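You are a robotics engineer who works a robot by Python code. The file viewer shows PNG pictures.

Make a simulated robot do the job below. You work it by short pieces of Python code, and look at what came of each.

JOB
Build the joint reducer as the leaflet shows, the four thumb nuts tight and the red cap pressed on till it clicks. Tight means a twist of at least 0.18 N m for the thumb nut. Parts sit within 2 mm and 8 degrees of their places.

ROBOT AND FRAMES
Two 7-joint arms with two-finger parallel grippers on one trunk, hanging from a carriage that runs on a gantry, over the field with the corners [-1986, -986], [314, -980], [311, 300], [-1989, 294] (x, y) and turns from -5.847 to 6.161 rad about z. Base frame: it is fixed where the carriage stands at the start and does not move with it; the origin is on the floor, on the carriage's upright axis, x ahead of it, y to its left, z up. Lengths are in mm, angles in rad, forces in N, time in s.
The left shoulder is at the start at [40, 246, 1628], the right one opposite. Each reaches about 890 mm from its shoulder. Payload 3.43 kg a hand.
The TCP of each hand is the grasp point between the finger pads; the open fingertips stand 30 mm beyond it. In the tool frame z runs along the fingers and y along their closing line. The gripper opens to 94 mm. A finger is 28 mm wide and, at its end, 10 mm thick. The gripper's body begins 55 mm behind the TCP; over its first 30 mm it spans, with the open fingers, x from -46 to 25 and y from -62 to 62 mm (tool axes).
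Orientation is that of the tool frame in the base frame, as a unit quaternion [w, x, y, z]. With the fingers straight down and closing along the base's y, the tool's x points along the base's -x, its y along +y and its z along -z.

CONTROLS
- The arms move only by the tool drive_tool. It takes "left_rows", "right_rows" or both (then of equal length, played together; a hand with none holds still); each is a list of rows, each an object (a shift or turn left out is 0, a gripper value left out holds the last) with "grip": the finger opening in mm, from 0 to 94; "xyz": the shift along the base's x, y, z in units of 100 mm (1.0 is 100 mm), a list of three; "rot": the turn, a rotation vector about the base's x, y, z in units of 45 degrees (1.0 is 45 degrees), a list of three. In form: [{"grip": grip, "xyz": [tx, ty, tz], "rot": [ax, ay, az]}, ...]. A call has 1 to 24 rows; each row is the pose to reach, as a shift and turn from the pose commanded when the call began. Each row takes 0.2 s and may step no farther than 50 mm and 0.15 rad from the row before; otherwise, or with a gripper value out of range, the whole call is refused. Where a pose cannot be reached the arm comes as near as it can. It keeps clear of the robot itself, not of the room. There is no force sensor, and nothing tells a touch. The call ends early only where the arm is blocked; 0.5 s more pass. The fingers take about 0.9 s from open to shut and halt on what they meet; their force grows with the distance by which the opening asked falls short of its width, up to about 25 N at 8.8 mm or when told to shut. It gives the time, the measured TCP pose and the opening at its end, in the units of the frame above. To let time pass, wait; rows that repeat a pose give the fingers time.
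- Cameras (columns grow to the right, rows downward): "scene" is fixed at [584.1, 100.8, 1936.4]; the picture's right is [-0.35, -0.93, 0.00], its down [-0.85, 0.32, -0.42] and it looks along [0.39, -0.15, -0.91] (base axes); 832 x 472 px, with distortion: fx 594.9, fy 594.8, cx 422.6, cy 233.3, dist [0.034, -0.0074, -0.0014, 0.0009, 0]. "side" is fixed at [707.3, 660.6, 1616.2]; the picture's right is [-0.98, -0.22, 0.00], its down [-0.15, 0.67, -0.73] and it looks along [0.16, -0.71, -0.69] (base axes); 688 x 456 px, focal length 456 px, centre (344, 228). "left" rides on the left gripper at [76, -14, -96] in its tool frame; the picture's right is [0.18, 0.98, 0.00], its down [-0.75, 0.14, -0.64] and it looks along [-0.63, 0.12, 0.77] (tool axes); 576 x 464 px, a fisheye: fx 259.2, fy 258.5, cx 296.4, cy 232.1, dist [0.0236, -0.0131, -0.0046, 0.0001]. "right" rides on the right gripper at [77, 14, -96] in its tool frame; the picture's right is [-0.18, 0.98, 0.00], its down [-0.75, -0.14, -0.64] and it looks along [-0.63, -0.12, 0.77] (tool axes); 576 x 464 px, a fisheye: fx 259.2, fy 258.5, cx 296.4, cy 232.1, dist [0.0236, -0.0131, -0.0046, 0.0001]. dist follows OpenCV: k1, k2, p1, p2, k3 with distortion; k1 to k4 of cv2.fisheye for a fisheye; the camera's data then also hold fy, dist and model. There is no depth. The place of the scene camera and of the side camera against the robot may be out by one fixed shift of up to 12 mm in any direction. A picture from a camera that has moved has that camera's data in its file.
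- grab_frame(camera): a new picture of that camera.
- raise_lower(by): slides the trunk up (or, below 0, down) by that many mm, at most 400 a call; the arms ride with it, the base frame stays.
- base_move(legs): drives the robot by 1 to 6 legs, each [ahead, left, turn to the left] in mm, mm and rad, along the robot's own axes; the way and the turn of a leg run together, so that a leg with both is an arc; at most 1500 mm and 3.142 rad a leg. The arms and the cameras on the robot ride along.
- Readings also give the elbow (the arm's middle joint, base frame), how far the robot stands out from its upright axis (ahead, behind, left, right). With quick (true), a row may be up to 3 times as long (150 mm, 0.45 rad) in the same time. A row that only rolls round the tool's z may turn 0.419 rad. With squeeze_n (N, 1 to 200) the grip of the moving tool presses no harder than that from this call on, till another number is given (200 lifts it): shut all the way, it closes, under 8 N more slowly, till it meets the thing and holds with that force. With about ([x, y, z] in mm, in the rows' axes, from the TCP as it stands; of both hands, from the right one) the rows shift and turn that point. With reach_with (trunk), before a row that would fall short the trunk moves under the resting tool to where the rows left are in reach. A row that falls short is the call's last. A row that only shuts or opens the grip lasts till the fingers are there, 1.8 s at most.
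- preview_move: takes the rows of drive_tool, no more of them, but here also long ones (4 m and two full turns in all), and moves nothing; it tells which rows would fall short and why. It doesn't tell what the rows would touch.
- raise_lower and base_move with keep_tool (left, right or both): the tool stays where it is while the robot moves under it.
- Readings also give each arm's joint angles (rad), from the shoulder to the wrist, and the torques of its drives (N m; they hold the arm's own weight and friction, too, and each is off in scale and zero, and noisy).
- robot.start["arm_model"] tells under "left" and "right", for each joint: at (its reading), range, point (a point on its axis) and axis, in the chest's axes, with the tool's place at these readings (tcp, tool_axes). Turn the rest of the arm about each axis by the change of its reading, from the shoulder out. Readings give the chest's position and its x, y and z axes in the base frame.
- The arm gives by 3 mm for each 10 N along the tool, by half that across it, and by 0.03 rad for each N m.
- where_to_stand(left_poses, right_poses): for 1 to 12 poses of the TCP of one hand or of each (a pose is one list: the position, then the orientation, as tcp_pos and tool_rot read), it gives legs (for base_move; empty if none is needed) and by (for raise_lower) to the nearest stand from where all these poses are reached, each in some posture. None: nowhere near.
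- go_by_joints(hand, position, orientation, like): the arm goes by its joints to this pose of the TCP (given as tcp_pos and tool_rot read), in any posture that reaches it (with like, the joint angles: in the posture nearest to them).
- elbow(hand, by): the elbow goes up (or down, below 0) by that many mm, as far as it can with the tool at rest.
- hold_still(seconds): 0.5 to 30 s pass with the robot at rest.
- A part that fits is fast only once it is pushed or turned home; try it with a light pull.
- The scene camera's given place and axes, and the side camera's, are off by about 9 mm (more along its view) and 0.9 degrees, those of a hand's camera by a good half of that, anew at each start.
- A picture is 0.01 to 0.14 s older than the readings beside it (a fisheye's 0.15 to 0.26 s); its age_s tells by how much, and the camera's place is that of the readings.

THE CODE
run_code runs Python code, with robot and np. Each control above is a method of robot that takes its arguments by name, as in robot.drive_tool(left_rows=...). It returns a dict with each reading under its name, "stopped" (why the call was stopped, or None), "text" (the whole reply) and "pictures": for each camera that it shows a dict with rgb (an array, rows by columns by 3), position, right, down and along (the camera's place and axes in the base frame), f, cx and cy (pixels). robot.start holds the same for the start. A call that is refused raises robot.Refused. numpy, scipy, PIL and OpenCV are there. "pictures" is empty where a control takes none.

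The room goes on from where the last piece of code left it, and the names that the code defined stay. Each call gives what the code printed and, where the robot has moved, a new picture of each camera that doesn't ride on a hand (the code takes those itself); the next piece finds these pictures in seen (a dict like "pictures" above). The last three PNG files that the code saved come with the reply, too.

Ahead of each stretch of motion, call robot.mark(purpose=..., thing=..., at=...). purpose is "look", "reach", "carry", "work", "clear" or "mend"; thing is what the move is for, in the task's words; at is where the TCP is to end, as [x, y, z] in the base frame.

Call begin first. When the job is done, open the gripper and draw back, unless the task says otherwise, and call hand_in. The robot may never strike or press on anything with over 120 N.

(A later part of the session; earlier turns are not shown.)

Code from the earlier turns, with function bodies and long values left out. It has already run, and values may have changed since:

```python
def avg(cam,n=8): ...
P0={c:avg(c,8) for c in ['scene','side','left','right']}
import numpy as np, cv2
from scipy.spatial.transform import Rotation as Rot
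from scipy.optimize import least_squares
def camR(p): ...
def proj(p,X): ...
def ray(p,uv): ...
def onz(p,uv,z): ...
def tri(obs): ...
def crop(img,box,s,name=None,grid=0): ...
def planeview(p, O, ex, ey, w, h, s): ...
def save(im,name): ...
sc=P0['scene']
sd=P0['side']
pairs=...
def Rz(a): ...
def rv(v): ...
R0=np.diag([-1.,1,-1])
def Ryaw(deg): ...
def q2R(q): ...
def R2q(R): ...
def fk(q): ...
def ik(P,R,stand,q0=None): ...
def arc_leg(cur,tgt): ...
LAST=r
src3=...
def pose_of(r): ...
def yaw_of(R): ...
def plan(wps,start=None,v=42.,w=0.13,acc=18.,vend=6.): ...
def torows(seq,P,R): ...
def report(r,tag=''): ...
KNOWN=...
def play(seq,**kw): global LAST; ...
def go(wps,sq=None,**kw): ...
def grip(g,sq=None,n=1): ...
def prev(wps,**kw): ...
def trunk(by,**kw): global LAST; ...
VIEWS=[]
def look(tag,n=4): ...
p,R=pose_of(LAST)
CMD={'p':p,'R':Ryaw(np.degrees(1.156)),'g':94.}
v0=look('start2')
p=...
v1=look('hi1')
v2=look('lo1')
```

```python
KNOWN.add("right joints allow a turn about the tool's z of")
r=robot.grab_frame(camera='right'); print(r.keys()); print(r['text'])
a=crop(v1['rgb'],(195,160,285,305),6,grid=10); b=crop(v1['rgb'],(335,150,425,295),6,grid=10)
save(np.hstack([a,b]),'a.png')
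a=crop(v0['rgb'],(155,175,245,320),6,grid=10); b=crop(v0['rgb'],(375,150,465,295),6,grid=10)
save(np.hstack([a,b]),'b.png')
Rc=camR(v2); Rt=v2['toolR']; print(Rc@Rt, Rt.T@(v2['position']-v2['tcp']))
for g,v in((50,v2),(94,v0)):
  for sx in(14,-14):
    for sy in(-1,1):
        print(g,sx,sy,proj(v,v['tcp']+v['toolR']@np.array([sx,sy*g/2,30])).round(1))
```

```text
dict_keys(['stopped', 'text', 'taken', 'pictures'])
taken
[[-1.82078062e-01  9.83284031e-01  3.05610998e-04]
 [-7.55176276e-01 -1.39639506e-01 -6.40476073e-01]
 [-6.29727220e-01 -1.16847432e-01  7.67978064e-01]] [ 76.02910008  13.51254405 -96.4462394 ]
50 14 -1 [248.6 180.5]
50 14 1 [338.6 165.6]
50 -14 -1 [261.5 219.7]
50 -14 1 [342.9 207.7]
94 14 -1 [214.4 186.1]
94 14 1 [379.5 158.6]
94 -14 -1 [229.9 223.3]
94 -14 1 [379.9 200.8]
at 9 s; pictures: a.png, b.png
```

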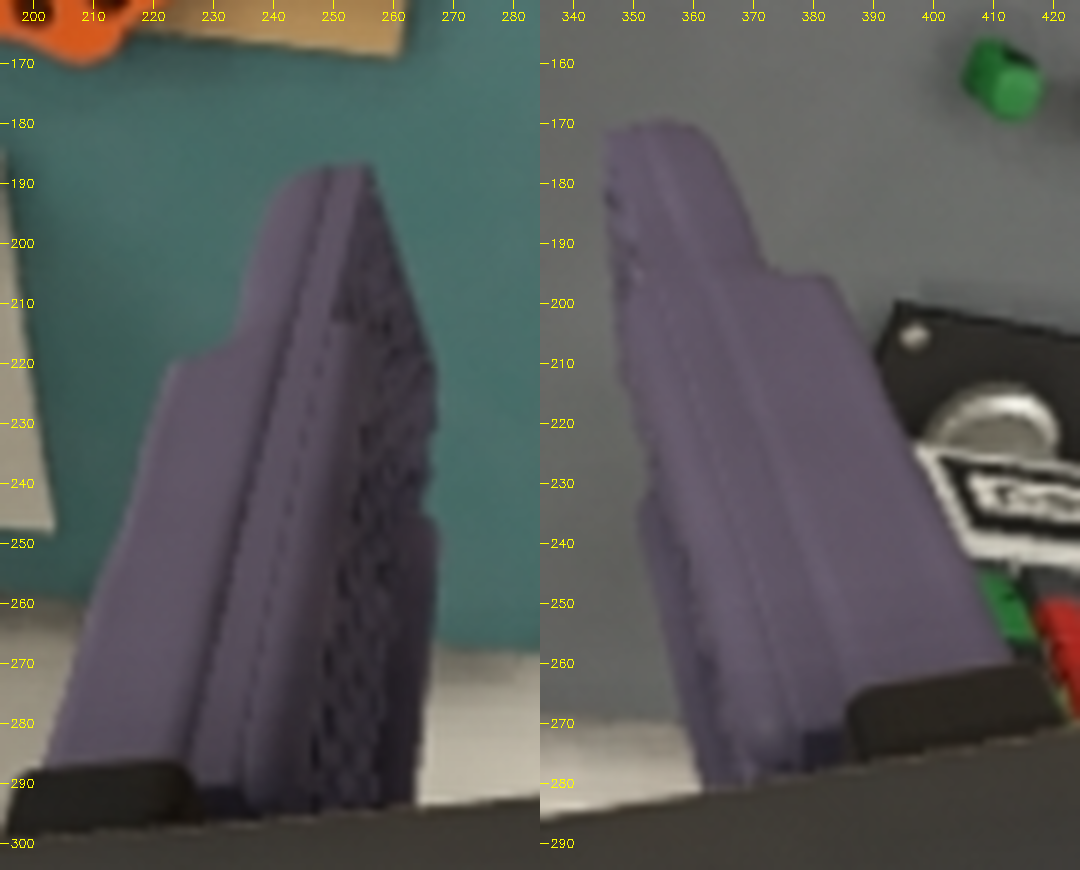

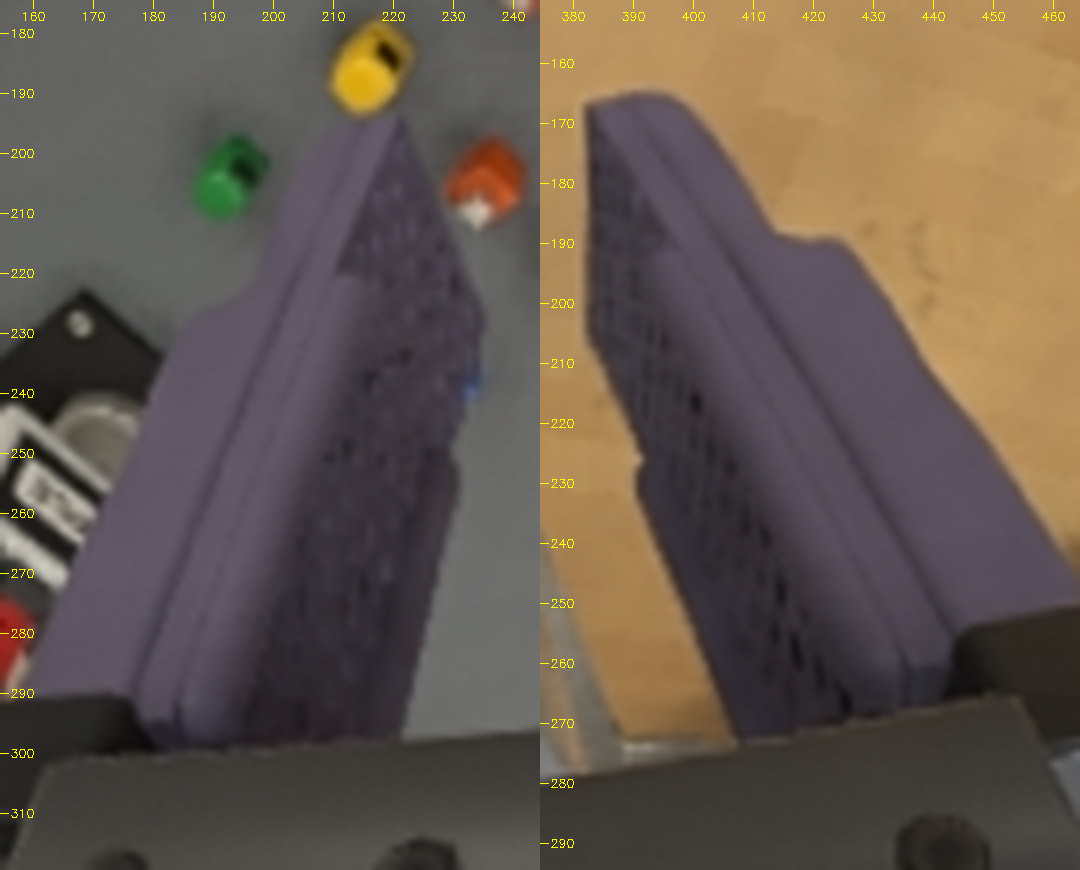

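```python
src4=r'''
_al=np.array([-0.6298,-0.1170,0.7679]); _al/=np.linalg.norm(_al); _rt=np.array([_al[1],-_al[0],0]); _rt/=np.linalg.norm(_rt)
RN=np.array([_rt,np.cross(_al,_rt),_al]); TN=np.array([76.4,14.0,-96.4])
def toolpose(v):
    Rt=camR(v).T@RN; return v['position']-Rt@TN, Rt
def corr(p,d,e=None):
    R=camR(p); pos=p['position']
    if e is not None:   # noise of the reading: shift and turn about the TCP
        t,_=toolpose(p); E=rv(e[3:]); pos=t+e[:3]+E@(pos-t); R=R@E.T
    q=dict(p); q['position']=pos+R.T@d[:3]; R2=rv(d[3:]).T@R
    q['right'],q['down'],q['along']=R2; return q
def toolcam(v,d):
    p=dict(v); p['position']=TN; p['right'],p['down'],p['along']=RN; return corr(p,d)
'''
exec(src4); open('cal.py','w').write(src4)
h=lambda u,v:(u/2-.25,v/2-.25)
vs0=P0['right']
OBS={ 'v0':(v0,{'white':h(247,139),'r4':h(255,217),'r3':h(204,243),'bL_fl':h(298,71),'bL_bl':h(164,258),'orange':h(115,174),'tabFL':h(400,99)}),
'v1':(v1,{'white':h(550,160),'r4':h(618,219),'r3':h(571,283),'r5':h(373,71),'r2':h(242,233),'r1':h(255,327),'orange':h(406,296),'blue':h(221,87),'bL_fl':h(556,72),'bL_fr':h(278,75),'bL_br':h(288,320),'bL_bl':h(523,338),'tabFL':h(671,43),'leafBL':h(389,371),'leafBR':h(122,365),'leafTR':h(66,581)}),
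'v2':(v2,{'white':h(518,214),'r4':h(645,330),'r3':h(560,432),'r5':h(193,75),'r2':h(80,346),'r1':h(124,466),'orange':h(304,441),'bL_fl':h(528,44),'bL_br':h(162,455),'leafBL':h(305,523)}),
'vs0':(vs0,{'n1':(369.5,252.4),'bearing':(326.2,250.7),'white':h(1026,469),'bL_fl':h(1036,427),'r5':h(968,454)})}
FING=[((14,-25,30),(256.3,186.6)),((14,25,30),(345.3,171.0)),((14,-47,30),(221.2,193.0)),((14,47,30),(382,166.5)),((-14,-47,30),(235.6,227.5)),((-14,47,30),(382.3,205.5)),((-14,-25,30),(267.6,223))]
names=list(pairs)+['tabFL']
X0={k:tri([(sc,a),(sd,b)])[0] for k,(a,b) in pairs.items()}; X0['tabFL']=np.array([870,385,816.])
def unpack(x):
    return x[:6],x[6:12],x[12:18],x[18:18+6*len(OBS)].reshape(-1,6),dict(zip(names,x[18+6*len(OBS):].reshape(-1,3)))
def res(x,wf=1.):
    dh,ds,dd,E,X=unpack(x); o=[dh[:3]/4,dh[3:]/.008,ds[:3]/10,ds[3:]/.015,dd[:3]/10,dd[3:]/.015,(E/[.3,.3,.3,.0015,.0015,.0015]).ravel()]
    A=np.array([X[k] for k in pairs])
    o.append((proj(corr(sc,ds),A)-[a for a,b in pairs.values()]).ravel()/.5); o.append((proj(corr(sd,dd),A)-[b for a,b in pairs.values()]).ravel()/.5)
    for e,(v,ob) in zip(E,OBS.values()):
        o.append((proj(corr(v,dh,e),np.array([X[k] for k in ob]))-list(ob.values())).ravel()/.5)
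    o.append(wf*(proj(toolcam(v2,dh),[a for a,b in FING])-[b for a,b in FING]).ravel()/1.2)
    return np.concatenate(o)
x0=np.r_[np.zeros(18+6*len(OBS)),np.array([X0[k] for k in names]).ravel()]
for wf in (0,1):
    s=least_squares(res,x0,args=(wf,),loss='soft_l1',x_scale='jac'); dh,ds,dd,E,X=unpack(s.x)
    print(wf,'hand',dh.round(4),'scene',ds.round(3),'side',dd.round(3),'rms',np.sqrt(np.mean(s.fun**2)))
    print((proj(toolcam(v2,dh),[a for a,b in FING])-[b for a,b in FING]).round(1).tolist())
print(np.sqrt(np.diag(np.linalg.inv(s.jac.T@s.jac)))[:6])
for k in names: print(k,X[k].round(1))
DH,DS,DD=dh,ds,dd
```

```text
0 hand [-2.5583e+00  2.6460e-01  2.2665e+00  1.1000e-03  2.1000e-03  4.9000e-03] scene [-3.9840e+00 -3.5210e+00 -1.0694e+01  7.0000e-03 -2.0000e-03  9.0000e-03] side [-3.6400e+00  1.2218e+01 -1.7214e+01  5.0000e-03 -2.0000e-03  2.0000e-03] rms 0.5012238952018958
[[-5.3, -6.2], [-2.9, -6.1], [-6.6, -5.2], [0.3, -6.8], [-5.2, -1.9], [0.2, -3.1], [-3.6, -2.8]]
1 hand [-4.8087e+00 -1.7298e+00 -3.4012e+00 -1.0000e-04  3.4000e-03  7.2000e-03] scene [-3.6970e+00 -3.5770e+00 -1.2209e+01  5.0000e-03 -0.0000e+00  1.0000e-02] side [-3.8100e-01  8.4370e+00 -1.5489e+01  4.0000e-03 -1.0000e-03  3.0000e-03] rms 0.5482905029319438
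[[-0.2, -1.2], [-1.1, -0.3], [-0.6, -0.5], [0.6, -1.0], [0.0, 1.3], [0.3, 0.7], [0.7, 0.5]]
[0.49665639 0.55529466 1.14599839 0.00273472 0.00235421 0.00192244]
tabFR [ 886.4 -607.1  814. ]
tabBR [1488.1 -608.7  810.8]
bL_fr [928.6  42.1 821.8]
bL_fl [927.3 301.1 818. ]
bL_bl [1188.5  302.2  817.2]
bL_br [1188.    42.5  821.7]
bR_bl [1198.2 -265.4  819.2]
bR_fr [ 940.8 -524.9  824.4]
orange [1150.1  184.9  830.1]
blue [929.9 -28.4 819.8]
white [1006.1  307.9  824. ]
black [1046.4  223.3  826.6]
r1 [1193.    5.  836.]
r2 [1086.3    5.   835.9]
r3 [1115.9  342.1  835.8]
r4 [1049.4  373.8  836.1]
r5 [933.  150.3 845.3]
rl [ 957.6 -124.7  824. ]
n1 [ 969.4 -165.8  827.9]
n2 [ 966.3 -503.5  835.2]
n3 [ 931.6 -561.4  828.5]
hubtop [1131.  -500.1  876.9]
bearing [ 940.8 -273.4  828.8]
cover [1111.5 -355.4  833.6]
shaft [1051.  -105.6  899.9]
leafBL [1247.8  157.   812.6]
leafBR [1264.6 -261.   820.2]
leafTL [1396.2  166.4 1076.6]
leafTR [1416.8 -254.1 1076.5]
tabFL [880.4 392.  805.3]
at 9 s; pictures: none, as the robot has not moved
```

```python
def look(tag,n=4):
    fr=[]
    for i in range(n+6):
        p=robot.grab_frame(camera='right')['pictures']['right']
        if fr and (np.abs(p['position']-fr[-1]['position']).max()>0.05 or np.abs(p['along']-fr[-1]['along']).max()>2e-4): fr=[]
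        fr.append(p)
        if len(fr)>=n+1: break
    use=fr[1:] if len(fr)>1 else fr
    q=dict(fr[-1]); q['rgbf']=np.mean([f['rgb'] for f in use],0); q['rgb']=np.clip(q['rgbf']+.5,0,255).astype(np.uint8)
    q['tag']=tag; q['tcp'],q['toolR']=toolpose(q); q['gap']=LAST['right_finger_gap']; q['cmd']=(CMD['p'].copy(),CMD['R'].copy()); VIEWS.append(q)
    print('look',tag,len(VIEWS)-1,'n',len(use),'of',i+1,'tcp',q['tcp'].round(2),'err',(q['tcp']-CMD['p']).round(2),Rot.from_matrix(q['toolR']@CMD['R'].T).as_rotvec().round(4))
    return q
go([dict(p=[1049,374,895],R=Ryaw(10),g=36)])
v3=look('pre_r4'); crop(v3['rgb'],(0,0,576,464),2,'a.png')
print(onz(corr(v3,DH),[300,190],836))
```

```text
[4 rows] t 10.5 tcp [1050.3  372.8  895.7] err [ 1.3 -1.2  0.7] rerr [-0.     0.002  0.002] gap 36.0 q [ 0.5   0.33  0.55  0.95  0.01 -1.54  0.34] tq [15.65, 10.94, -0.97, 10.4, 0.12, 0.11, 0.05] chest 1390.5 
look pre_r4 3 n 4 of 5 tcp [1050.18  374.63  895.47] err [1.18 0.63 0.47] [ 0.0037 -0.0022  0.0013]
[1061.89585137  373.11191522  836.        ]
at 11 s; pictures: scene, side, a.png
```

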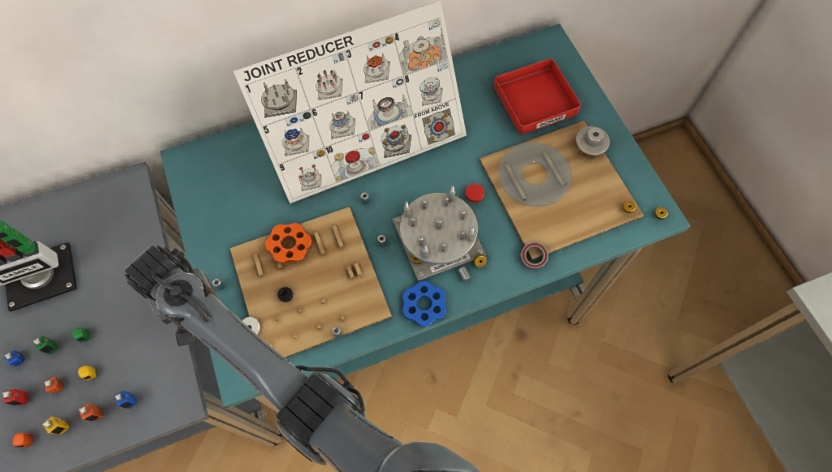

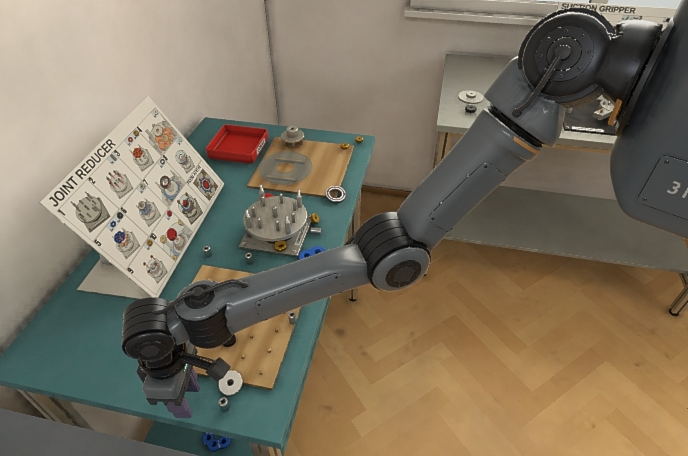

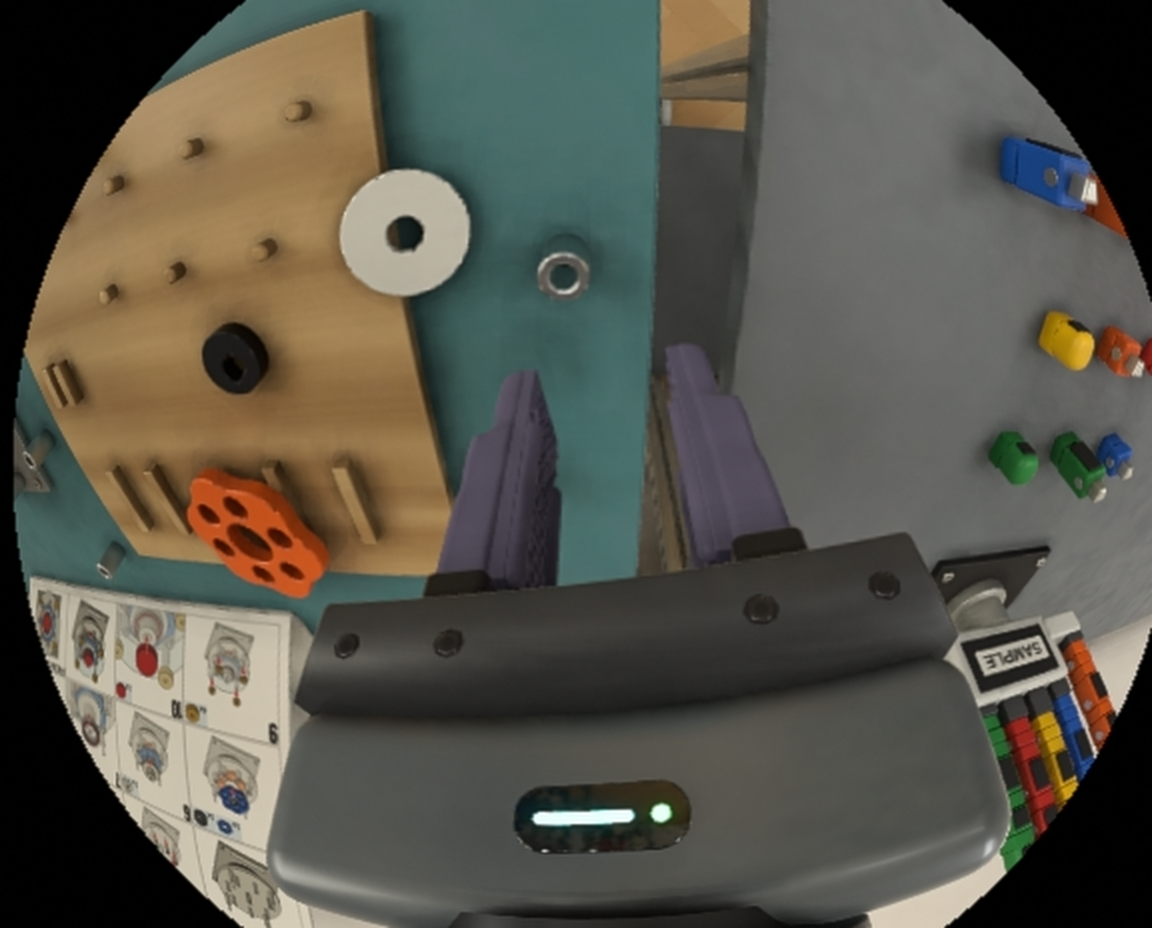

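```python
sd2=avg('side',4); sc2=avg('scene',4)
a=crop(sd['rgb'],(120,320,290,440),4,grid=20); b=crop(sd2['rgb'],(120,320,290,440),4,grid=20)
save(np.hstack([a,b]),'a.png')
print(onz(corr(v3,DH),h(563,274),836), onz(corr(sd,DD),[223,401],836))
print(proj(corr(v3,DH),X['r3']),proj(corr(v3,DH),X['white']),h(405,232),proj(corr(v3,DH),X['black']),h(235,358))
d=np.abs(sc2['rgbf']-sc['rgbf']).sum(2); save(np.clip(d*3,0,255).astype(np.uint8),'b.png')
```

```text
[1022.33933684  361.56299155  836.        ] [1000.13340368  351.04768455  836.        ]
[262.9944011 246.5790207] [201.19129131 113.68632215] (202.25, 115.75) [117.48348951 177.47260694] (117.25, 178.75)
at 11 s; pictures: a.png, b.png
```

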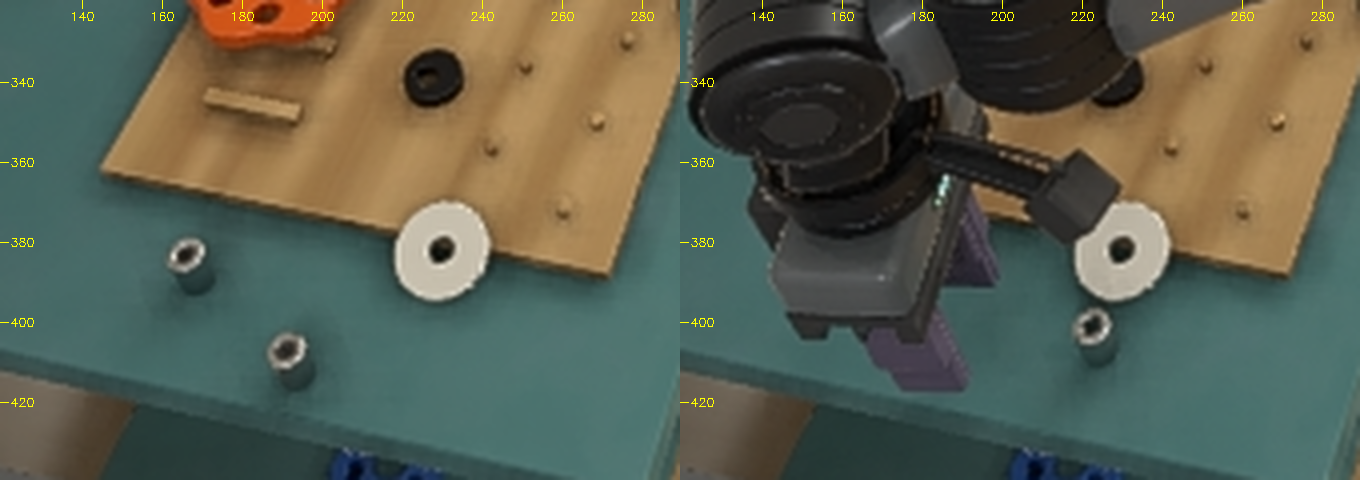

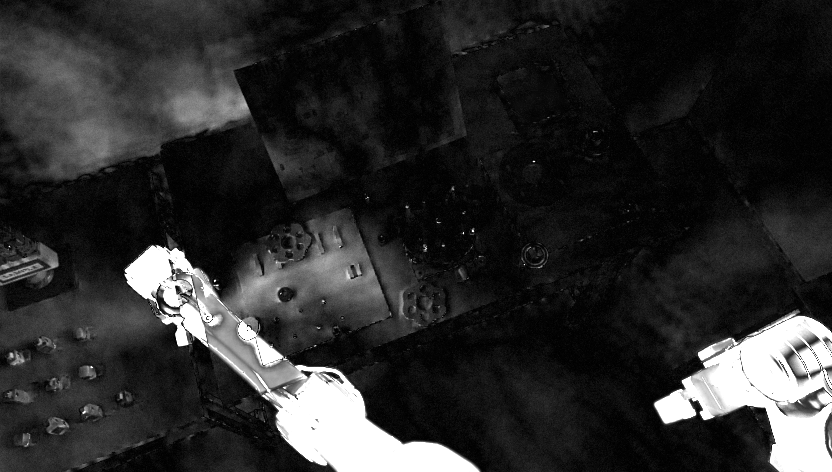

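```python
v4=look('pre_r4b'); crop(v4['rgb'],(150,40,400,260),5,'a.png',grid=10)
print(v4['age_s'])
```

```text
look pre_r4b 4 n 4 of 5 tcp [1050.18  374.63  895.47] err [1.18 0.63 0.47] [ 0.0037 -0.0022  0.0013]
0.178
at 11 s; pictures: a.png
```

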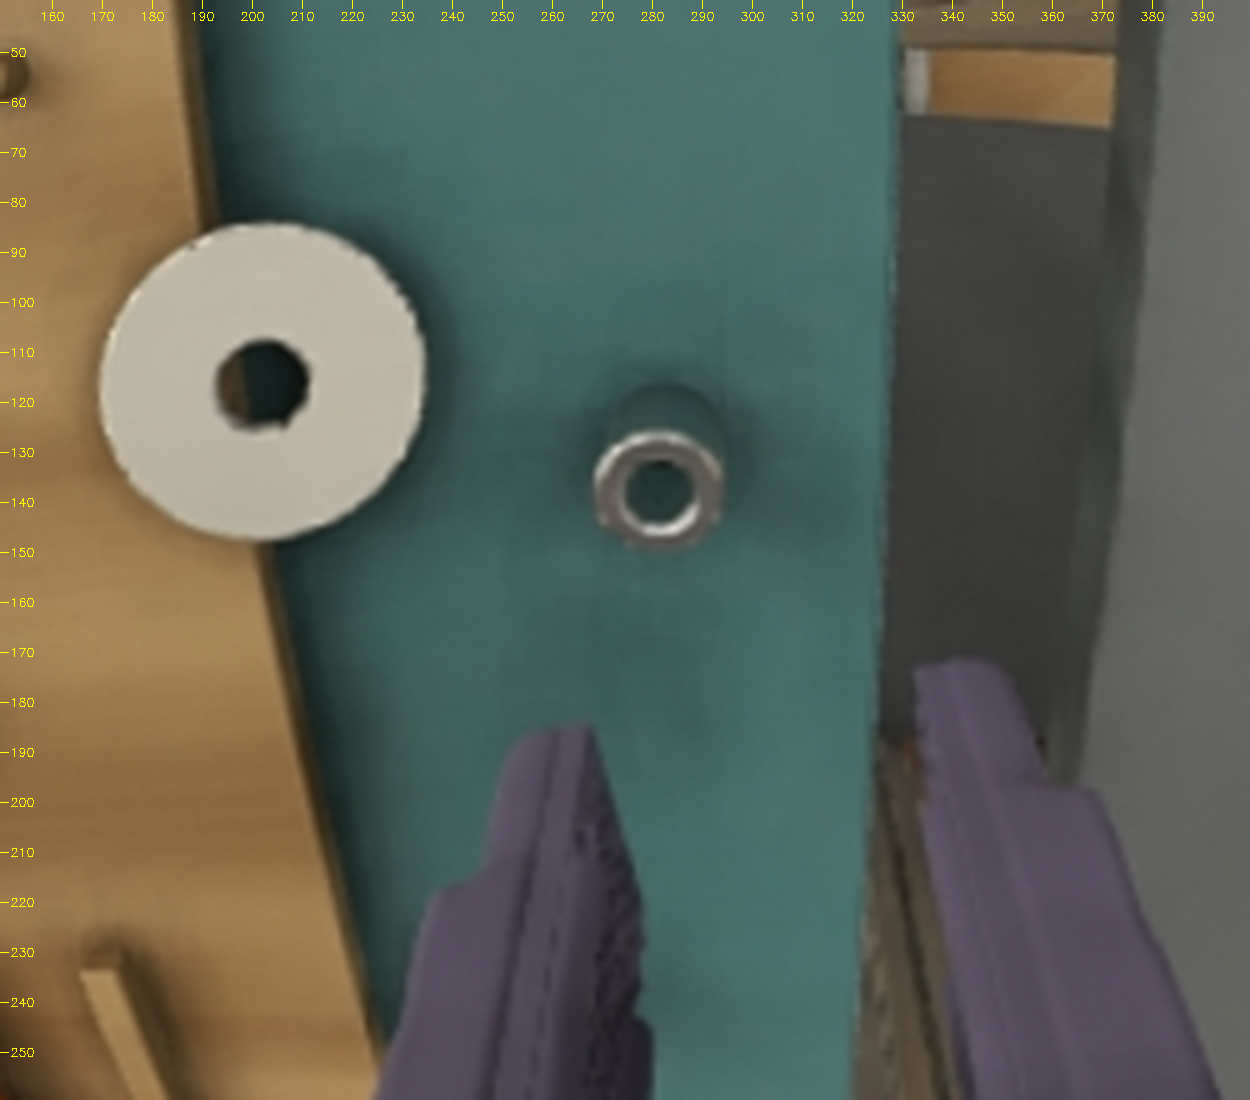

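```python
def hold(s=0.5):
    global LAST
    LAST=robot.hold_still(seconds=s); return LAST
hold(0.5); report(LAST)
v4=look('pre_r4c'); crop(v4['rgb'],(150,20,400,240),5,'a.png',grid=10)
```

```text
t 11.3 tcp [1050.3  372.9  896. ] err [ 1.3 -1.1  1. ] rerr [0.002 0.    0.004] gap 36.0 q [ 0.5   0.33  0.55  0.96  0.01 -1.54  0.34] tq [15.45, 10.73, -0.71, 9.81, 0.21, 0.02, 0.1] chest 1390.5 
look pre_r4c 5 n 4 of 5 tcp [1050.09  374.58  895.48] err [1.09 0.58 0.48] [ 0.0039 -0.0023  0.0017]
at 11 s; pictures: scene, side, a.png
```

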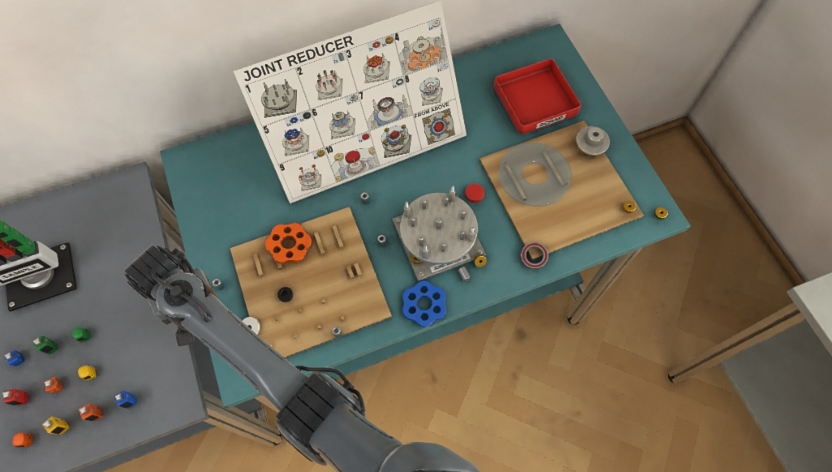

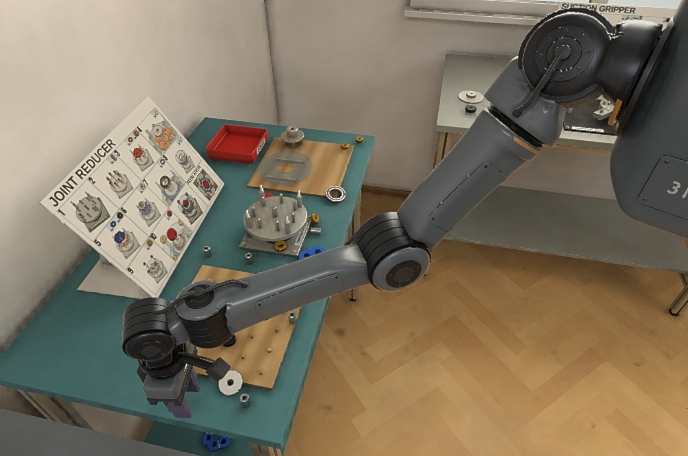

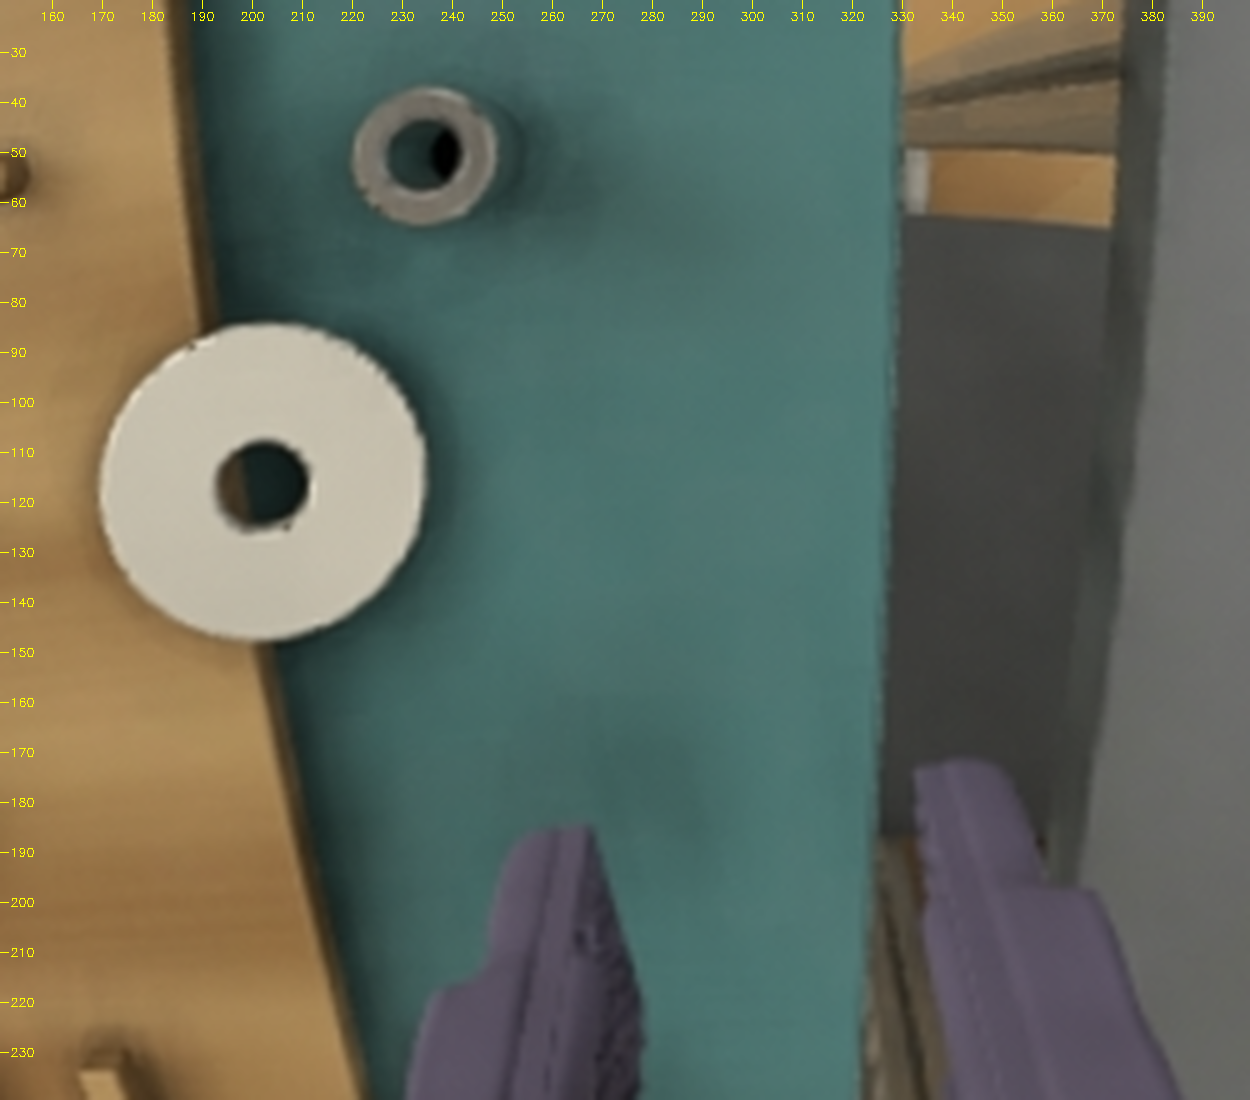

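```python
sd2=avg('side',4); crop(sd2['rgb'],(200,360,290,430),8,'a.png',grid=10)
for z in (833,836,840): print(z,onz(corr(v4,DH),[234.5,50.7],z), onz(corr(sd,DD),[244.3,397.5],z))
print(sd2['age_s'],v4['age_s'])
# rest of features in this view
OBS['v4']=(v4,{'white':(202.2,115.8),'black':h(235,358),'bL_fl':h(364,11),'r1':h(104,572),'r2':h(28,463),'orange':h(253,541),'leafBL':h(291,612)})
def res2(x):
    dh,ds,dd,E,X=unpack(x)
    zt=[X[k][2] for k in('tabFR','tabBR','tabFL')]; zb=[X[k][2] for k in('bL_fr','bL_fl','bL_bl','bL_br','bR_bl','bR_fr')]; zr=[X[k][2] for k in('r1','r2','r3','r4')]
    o=res(x,1.); n=18+6*len(OBS); o[18:n]*=0.5
    return np.r_[o,(zt-np.mean(zt))/1.,(zb-np.mean(zb))/.5,(zr-np.mean(zr))/.3]
x0=np.r_[np.zeros(18+6*len(OBS)),np.array([X[k] for k in names]).ravel()]
s=least_squares(res2,x0,loss='soft_l1',x_scale='jac'); dh,ds,dd,E,X=unpack(s.x); DH,DS,DD=dh,ds,dd
print('hand',dh.round(4),'scene',ds.round(3),'side',dd.round(3),'rms',np.sqrt(np.mean(s.fun**2)));print(E.round(3))
for k in names: print(k,X[k].round(1),end='; ')
print(onz(corr(v4,DH,E[-1]),[234.5,50.7],X['r3'][2]), onz(corr(sd,DD),[244.3,397.5],X['r3'][2]))
```

```text
833 [966.60956243 336.24452935 833.        ] [966.30756461 335.37393599 833.        ]
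836 [966.64784919 336.87322072 836.        ] [965.30844436 336.67619073 836.        ]
840 [966.69889821 337.71147588 840.        ] [963.97628403 338.41253039 840.        ]
0.101 0.187
hand [-5.2411e+00 -1.9099e+00 -3.9025e+00 -1.4000e-03  5.9000e-03  7.2000e-03] scene [-2.3410e+00 -4.6540e+00 -1.1488e+01  4.0000e-03 -3.0000e-03  1.0000e-02] side [ 2.8060e+00  5.7050e+00 -1.3804e+01  1.0000e-03 -5.0000e-03  4.0000e-03] rms 0.5877949674222518
[[ 7.200e-02  1.100e-02 -4.000e-02  1.000e-03 -0.000e+00 -0.000e+00]
 [ 6.000e-02 -1.800e-01 -2.770e-01  2.000e-03  1.000e-03  0.000e+00]
 [ 2.540e-01  4.590e-01  1.584e+00 -1.000e-03 -5.000e-03  0.000e+00]
 [-2.000e-03 -9.000e-02 -9.300e-02 -3.000e-03  1.000e-03 -1.000e-03]
 [-4.360e-01 -1.560e-01 -2.320e-01  8.000e-03  1.000e-03  0.000e+00]]
tabFR [ 889.7 -609.3  808. ]; tabBR [1491.4 -608.1  808. ]; bL_fr [929.9  42.4 820.4]; bL_fl [927.8 301.7 820.1]; bL_bl [1187.7  303.4  820.2]; bL_br [1190.1   42.7  820.5]; bR_bl [1198.8 -263.3  820.2]; bR_fr [ 943.6 -525.6  820.3]; orange [1150.2  186.5  832.8]; blue [931.1 -27.5 819.5]; white [1006.7  308.7  824.4]; black [1046.5  224.1  826.9]; r1 [1193.     6.9  837.7]; r2 [1086.5    6.6  837.8]; r3 [1115.8  342.9  837.8]; r4 [1049.6  374.4  837.8]; r5 [933.6 151.  846.1]; rl [ 959.  -123.8  823.2]; n1 [ 971.  -165.   826.9]; n2 [ 968.9 -503.7  832. ]; n3 [ 934.3 -562.   824.7]; hubtop [1133.5 -499.8  874.5]; bearing [ 942.7 -272.9  827.1]; cover [1113.5 -354.6  831.9]; shaft [1052.1 -104.7  899.6]; leafBL [1246.9  158.5  815.1]; leafBR [1266.  -259.6  819.5]; leafTL [1395.2  167.3 1078.5]; leafTR [1417.4 -252.8 1076.4]; tabFL [880.7 392.3 807.8]; [965.96095761 337.42051156 837.76828871] [965.42909114 337.32750155 837.76828871]
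at 11 s; pictures: a.png
```

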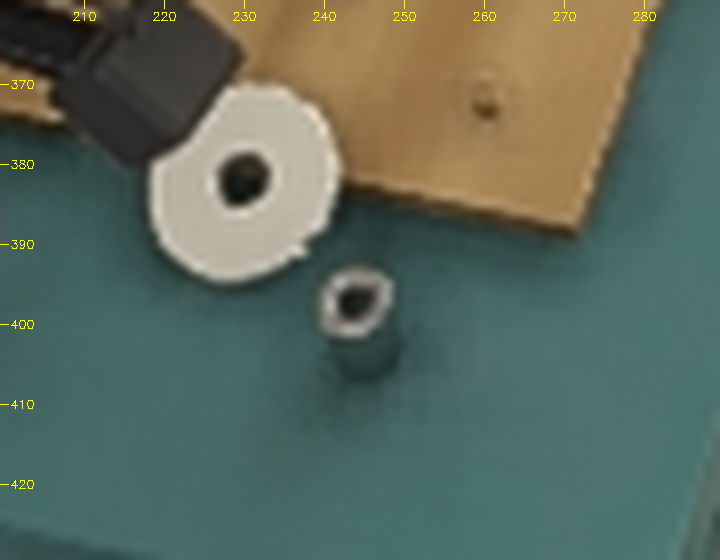

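```python
robot.mark(purpose='reach',thing='roller',at=[966,337,856])
go([dict(p=[965.5,337.4,888],R=Ryaw(8),g=36,r=20),dict(p=[965.5,337.4,855.5],v=20)])
v5=look('at_r4'); a=crop(v5['rgb'],(220,120,380,280),5,grid=10)
print(onz(corr(v5,DH),[300,200],837.8),proj(corr(v5,DH),[966,337.4,837.8]))
save(a,'a.png')
```

```text
[5 rows] t 12.6 tcp [966.6 336.9 854.1] err [ 1.1 -0.5 -1.4] rerr [0.    0.    0.003] gap 36.0 q [ 0.23  0.16  0.58  1.3   0.05 -1.58  0.36] tq [12.17, 9.02, -0.74, 10.46, 0.24, -0.04, 0.09] chest 1390.5 
look at_r4 6 n 4 of 5 tcp [965.77 336.15 854.14] err [ 0.27 -1.25 -1.36] [-0.0018 -0.0017 -0.0005]
[957.85749697 333.84058028 837.8       ] [307.1227028  212.28060259]
at 13 s; pictures: scene, side, a.png
```

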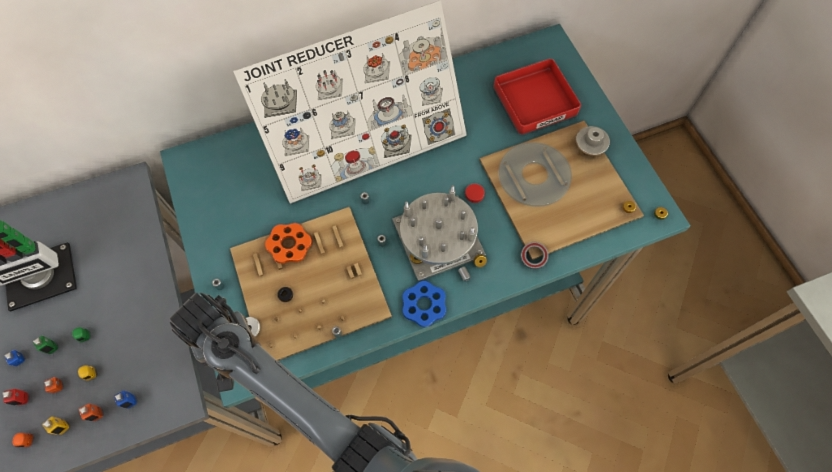

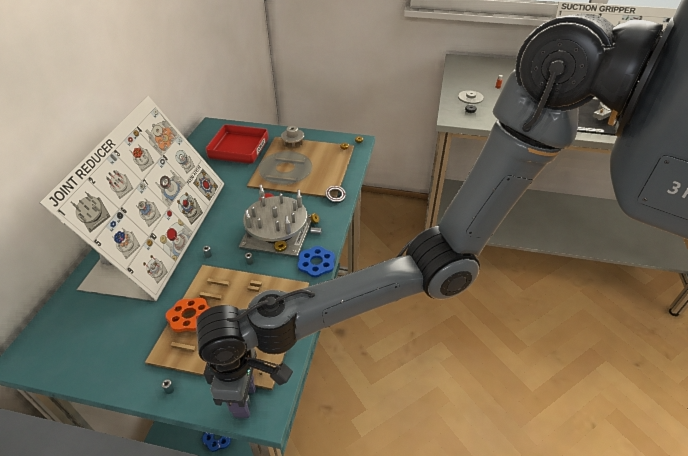

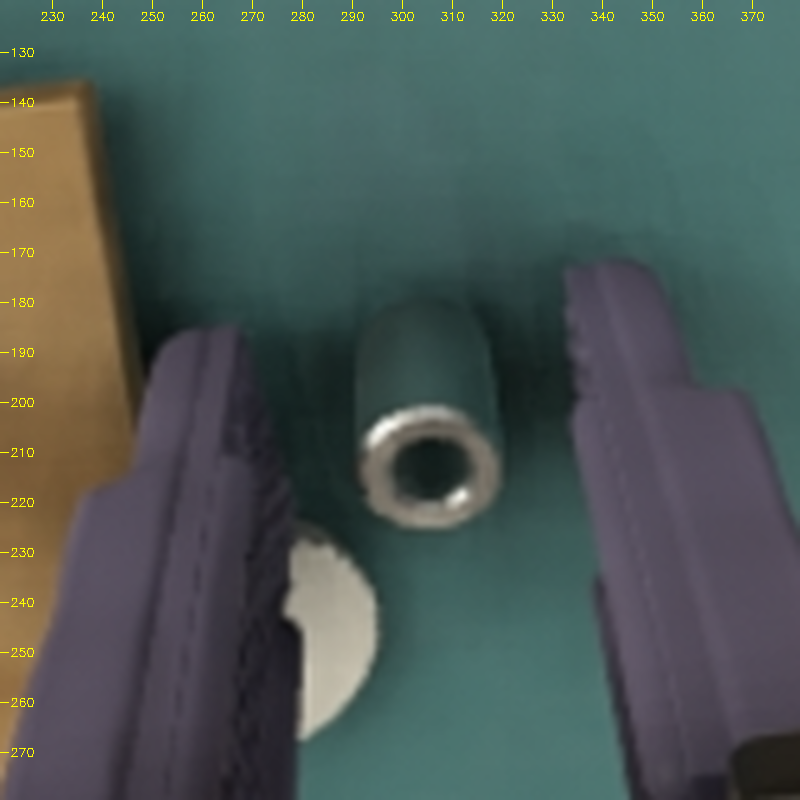

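```python
grip(0)
W=[dict(p=[968,333,935],r=40),dict(p=[1060,80,980],R=Ryaw(3),r=80),dict(p=[1104,-93,982],R=Ryaw(0))]
prev(W)
```

```text
[1 rows] t 13.4 tcp [966.8 337.  854.3] err [ 1.3 -0.4 -1.2] rerr [0.    0.    0.003] gap 14.9 q [ 0.23  0.16  0.58  1.3   0.05 -1.58  0.36] tq [12.14, 8.95, -0.8, 10.39, 0.25, 0.04, 0.11] chest 1390.5 
14 rows: every row is in reach
at 13 s; pictures: scene, side
```

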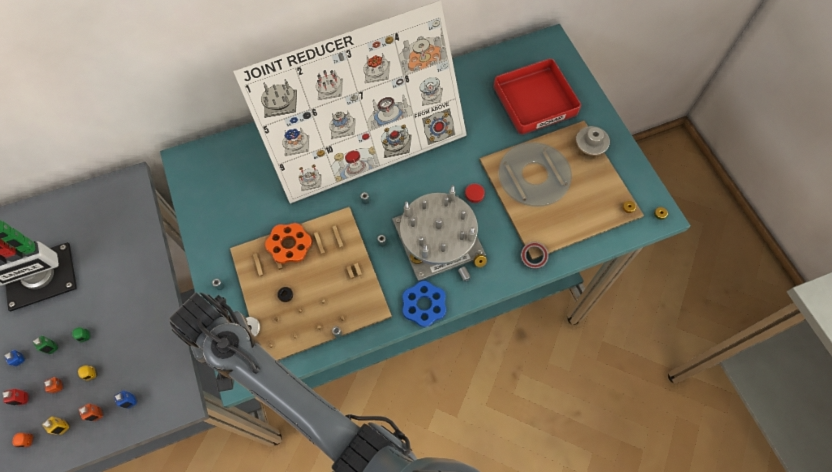

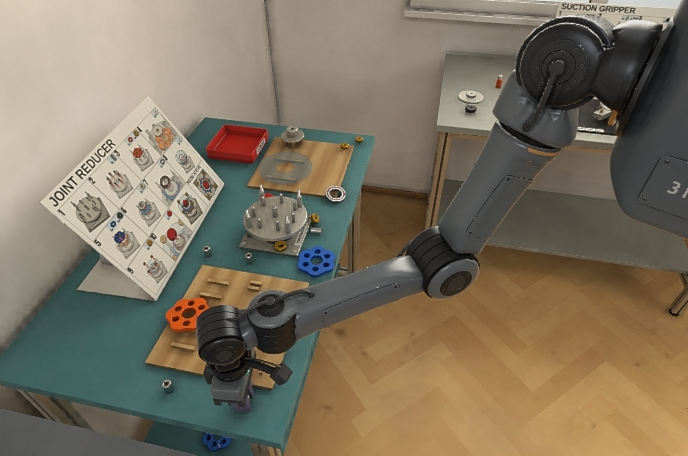

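```python
v6=look('held_r4')
robot.mark(purpose='carry',thing='roller',at=[1104,-93,917])
go([dict(p=[968,333,935],r=40),dict(p=[1065,10,980],R=Ryaw(3))])
v7=look('way1'); crop(v7['rgb'],(0,0,576,464),2,'a.png')
go([dict(p=[1104,-93,980],R=Ryaw(0))])
v8=look('hover1'); crop(v8['rgb'],(0,0,576,464),2,'b.png')
crop(v8['rgb'],(160,0,420,260),5,'c.png',grid=10)
```

```text
look held_r4 7 n 4 of 5 tcp [966.02 336.28 854.38] err [ 0.52 -1.12 -1.12] [-0.0017 -0.0022 -0.0004]
[12 rows] t 18.4 tcp [1062.6   10.5  979.9] err [-2.4  0.5 -0.1] rerr [ 0.002  0.    -0.   ] gap 14.9 q [-0.04  1.87 -1.08  1.45 -0.46  0.41  2.63] tq [4.42, 22.73, 3.28, -3.96, 0.16, -0.04, 0.14] chest 1388.5 
look way1 8 n 4 of 5 tcp [1063.37   10.35  980.42] err [-1.63  0.35  0.42] [ 0.0024 -0.0019 -0.0038]
[5 rows] t 19.9 tcp [1103.7  -94.9  980.3] err [-0.3 -1.9  0.3] rerr [-0.002 -0.004  0.002] gap 14.9 q [-0.01  1.8  -1.34  1.16 -0.26  0.62  2.62] tq [2.29, 24.96, 1.08, -5.8, 0.31, -0.02, 0.13] chest 1388.5 
look hover1 9 n 4 of 5 tcp [1104.31  -93.18  981.62] err [ 0.31 -0.18  1.62] [-0.001  -0.004   0.0014]
at 20 s; pictures: scene, side, a.png, b.png, c.png
```

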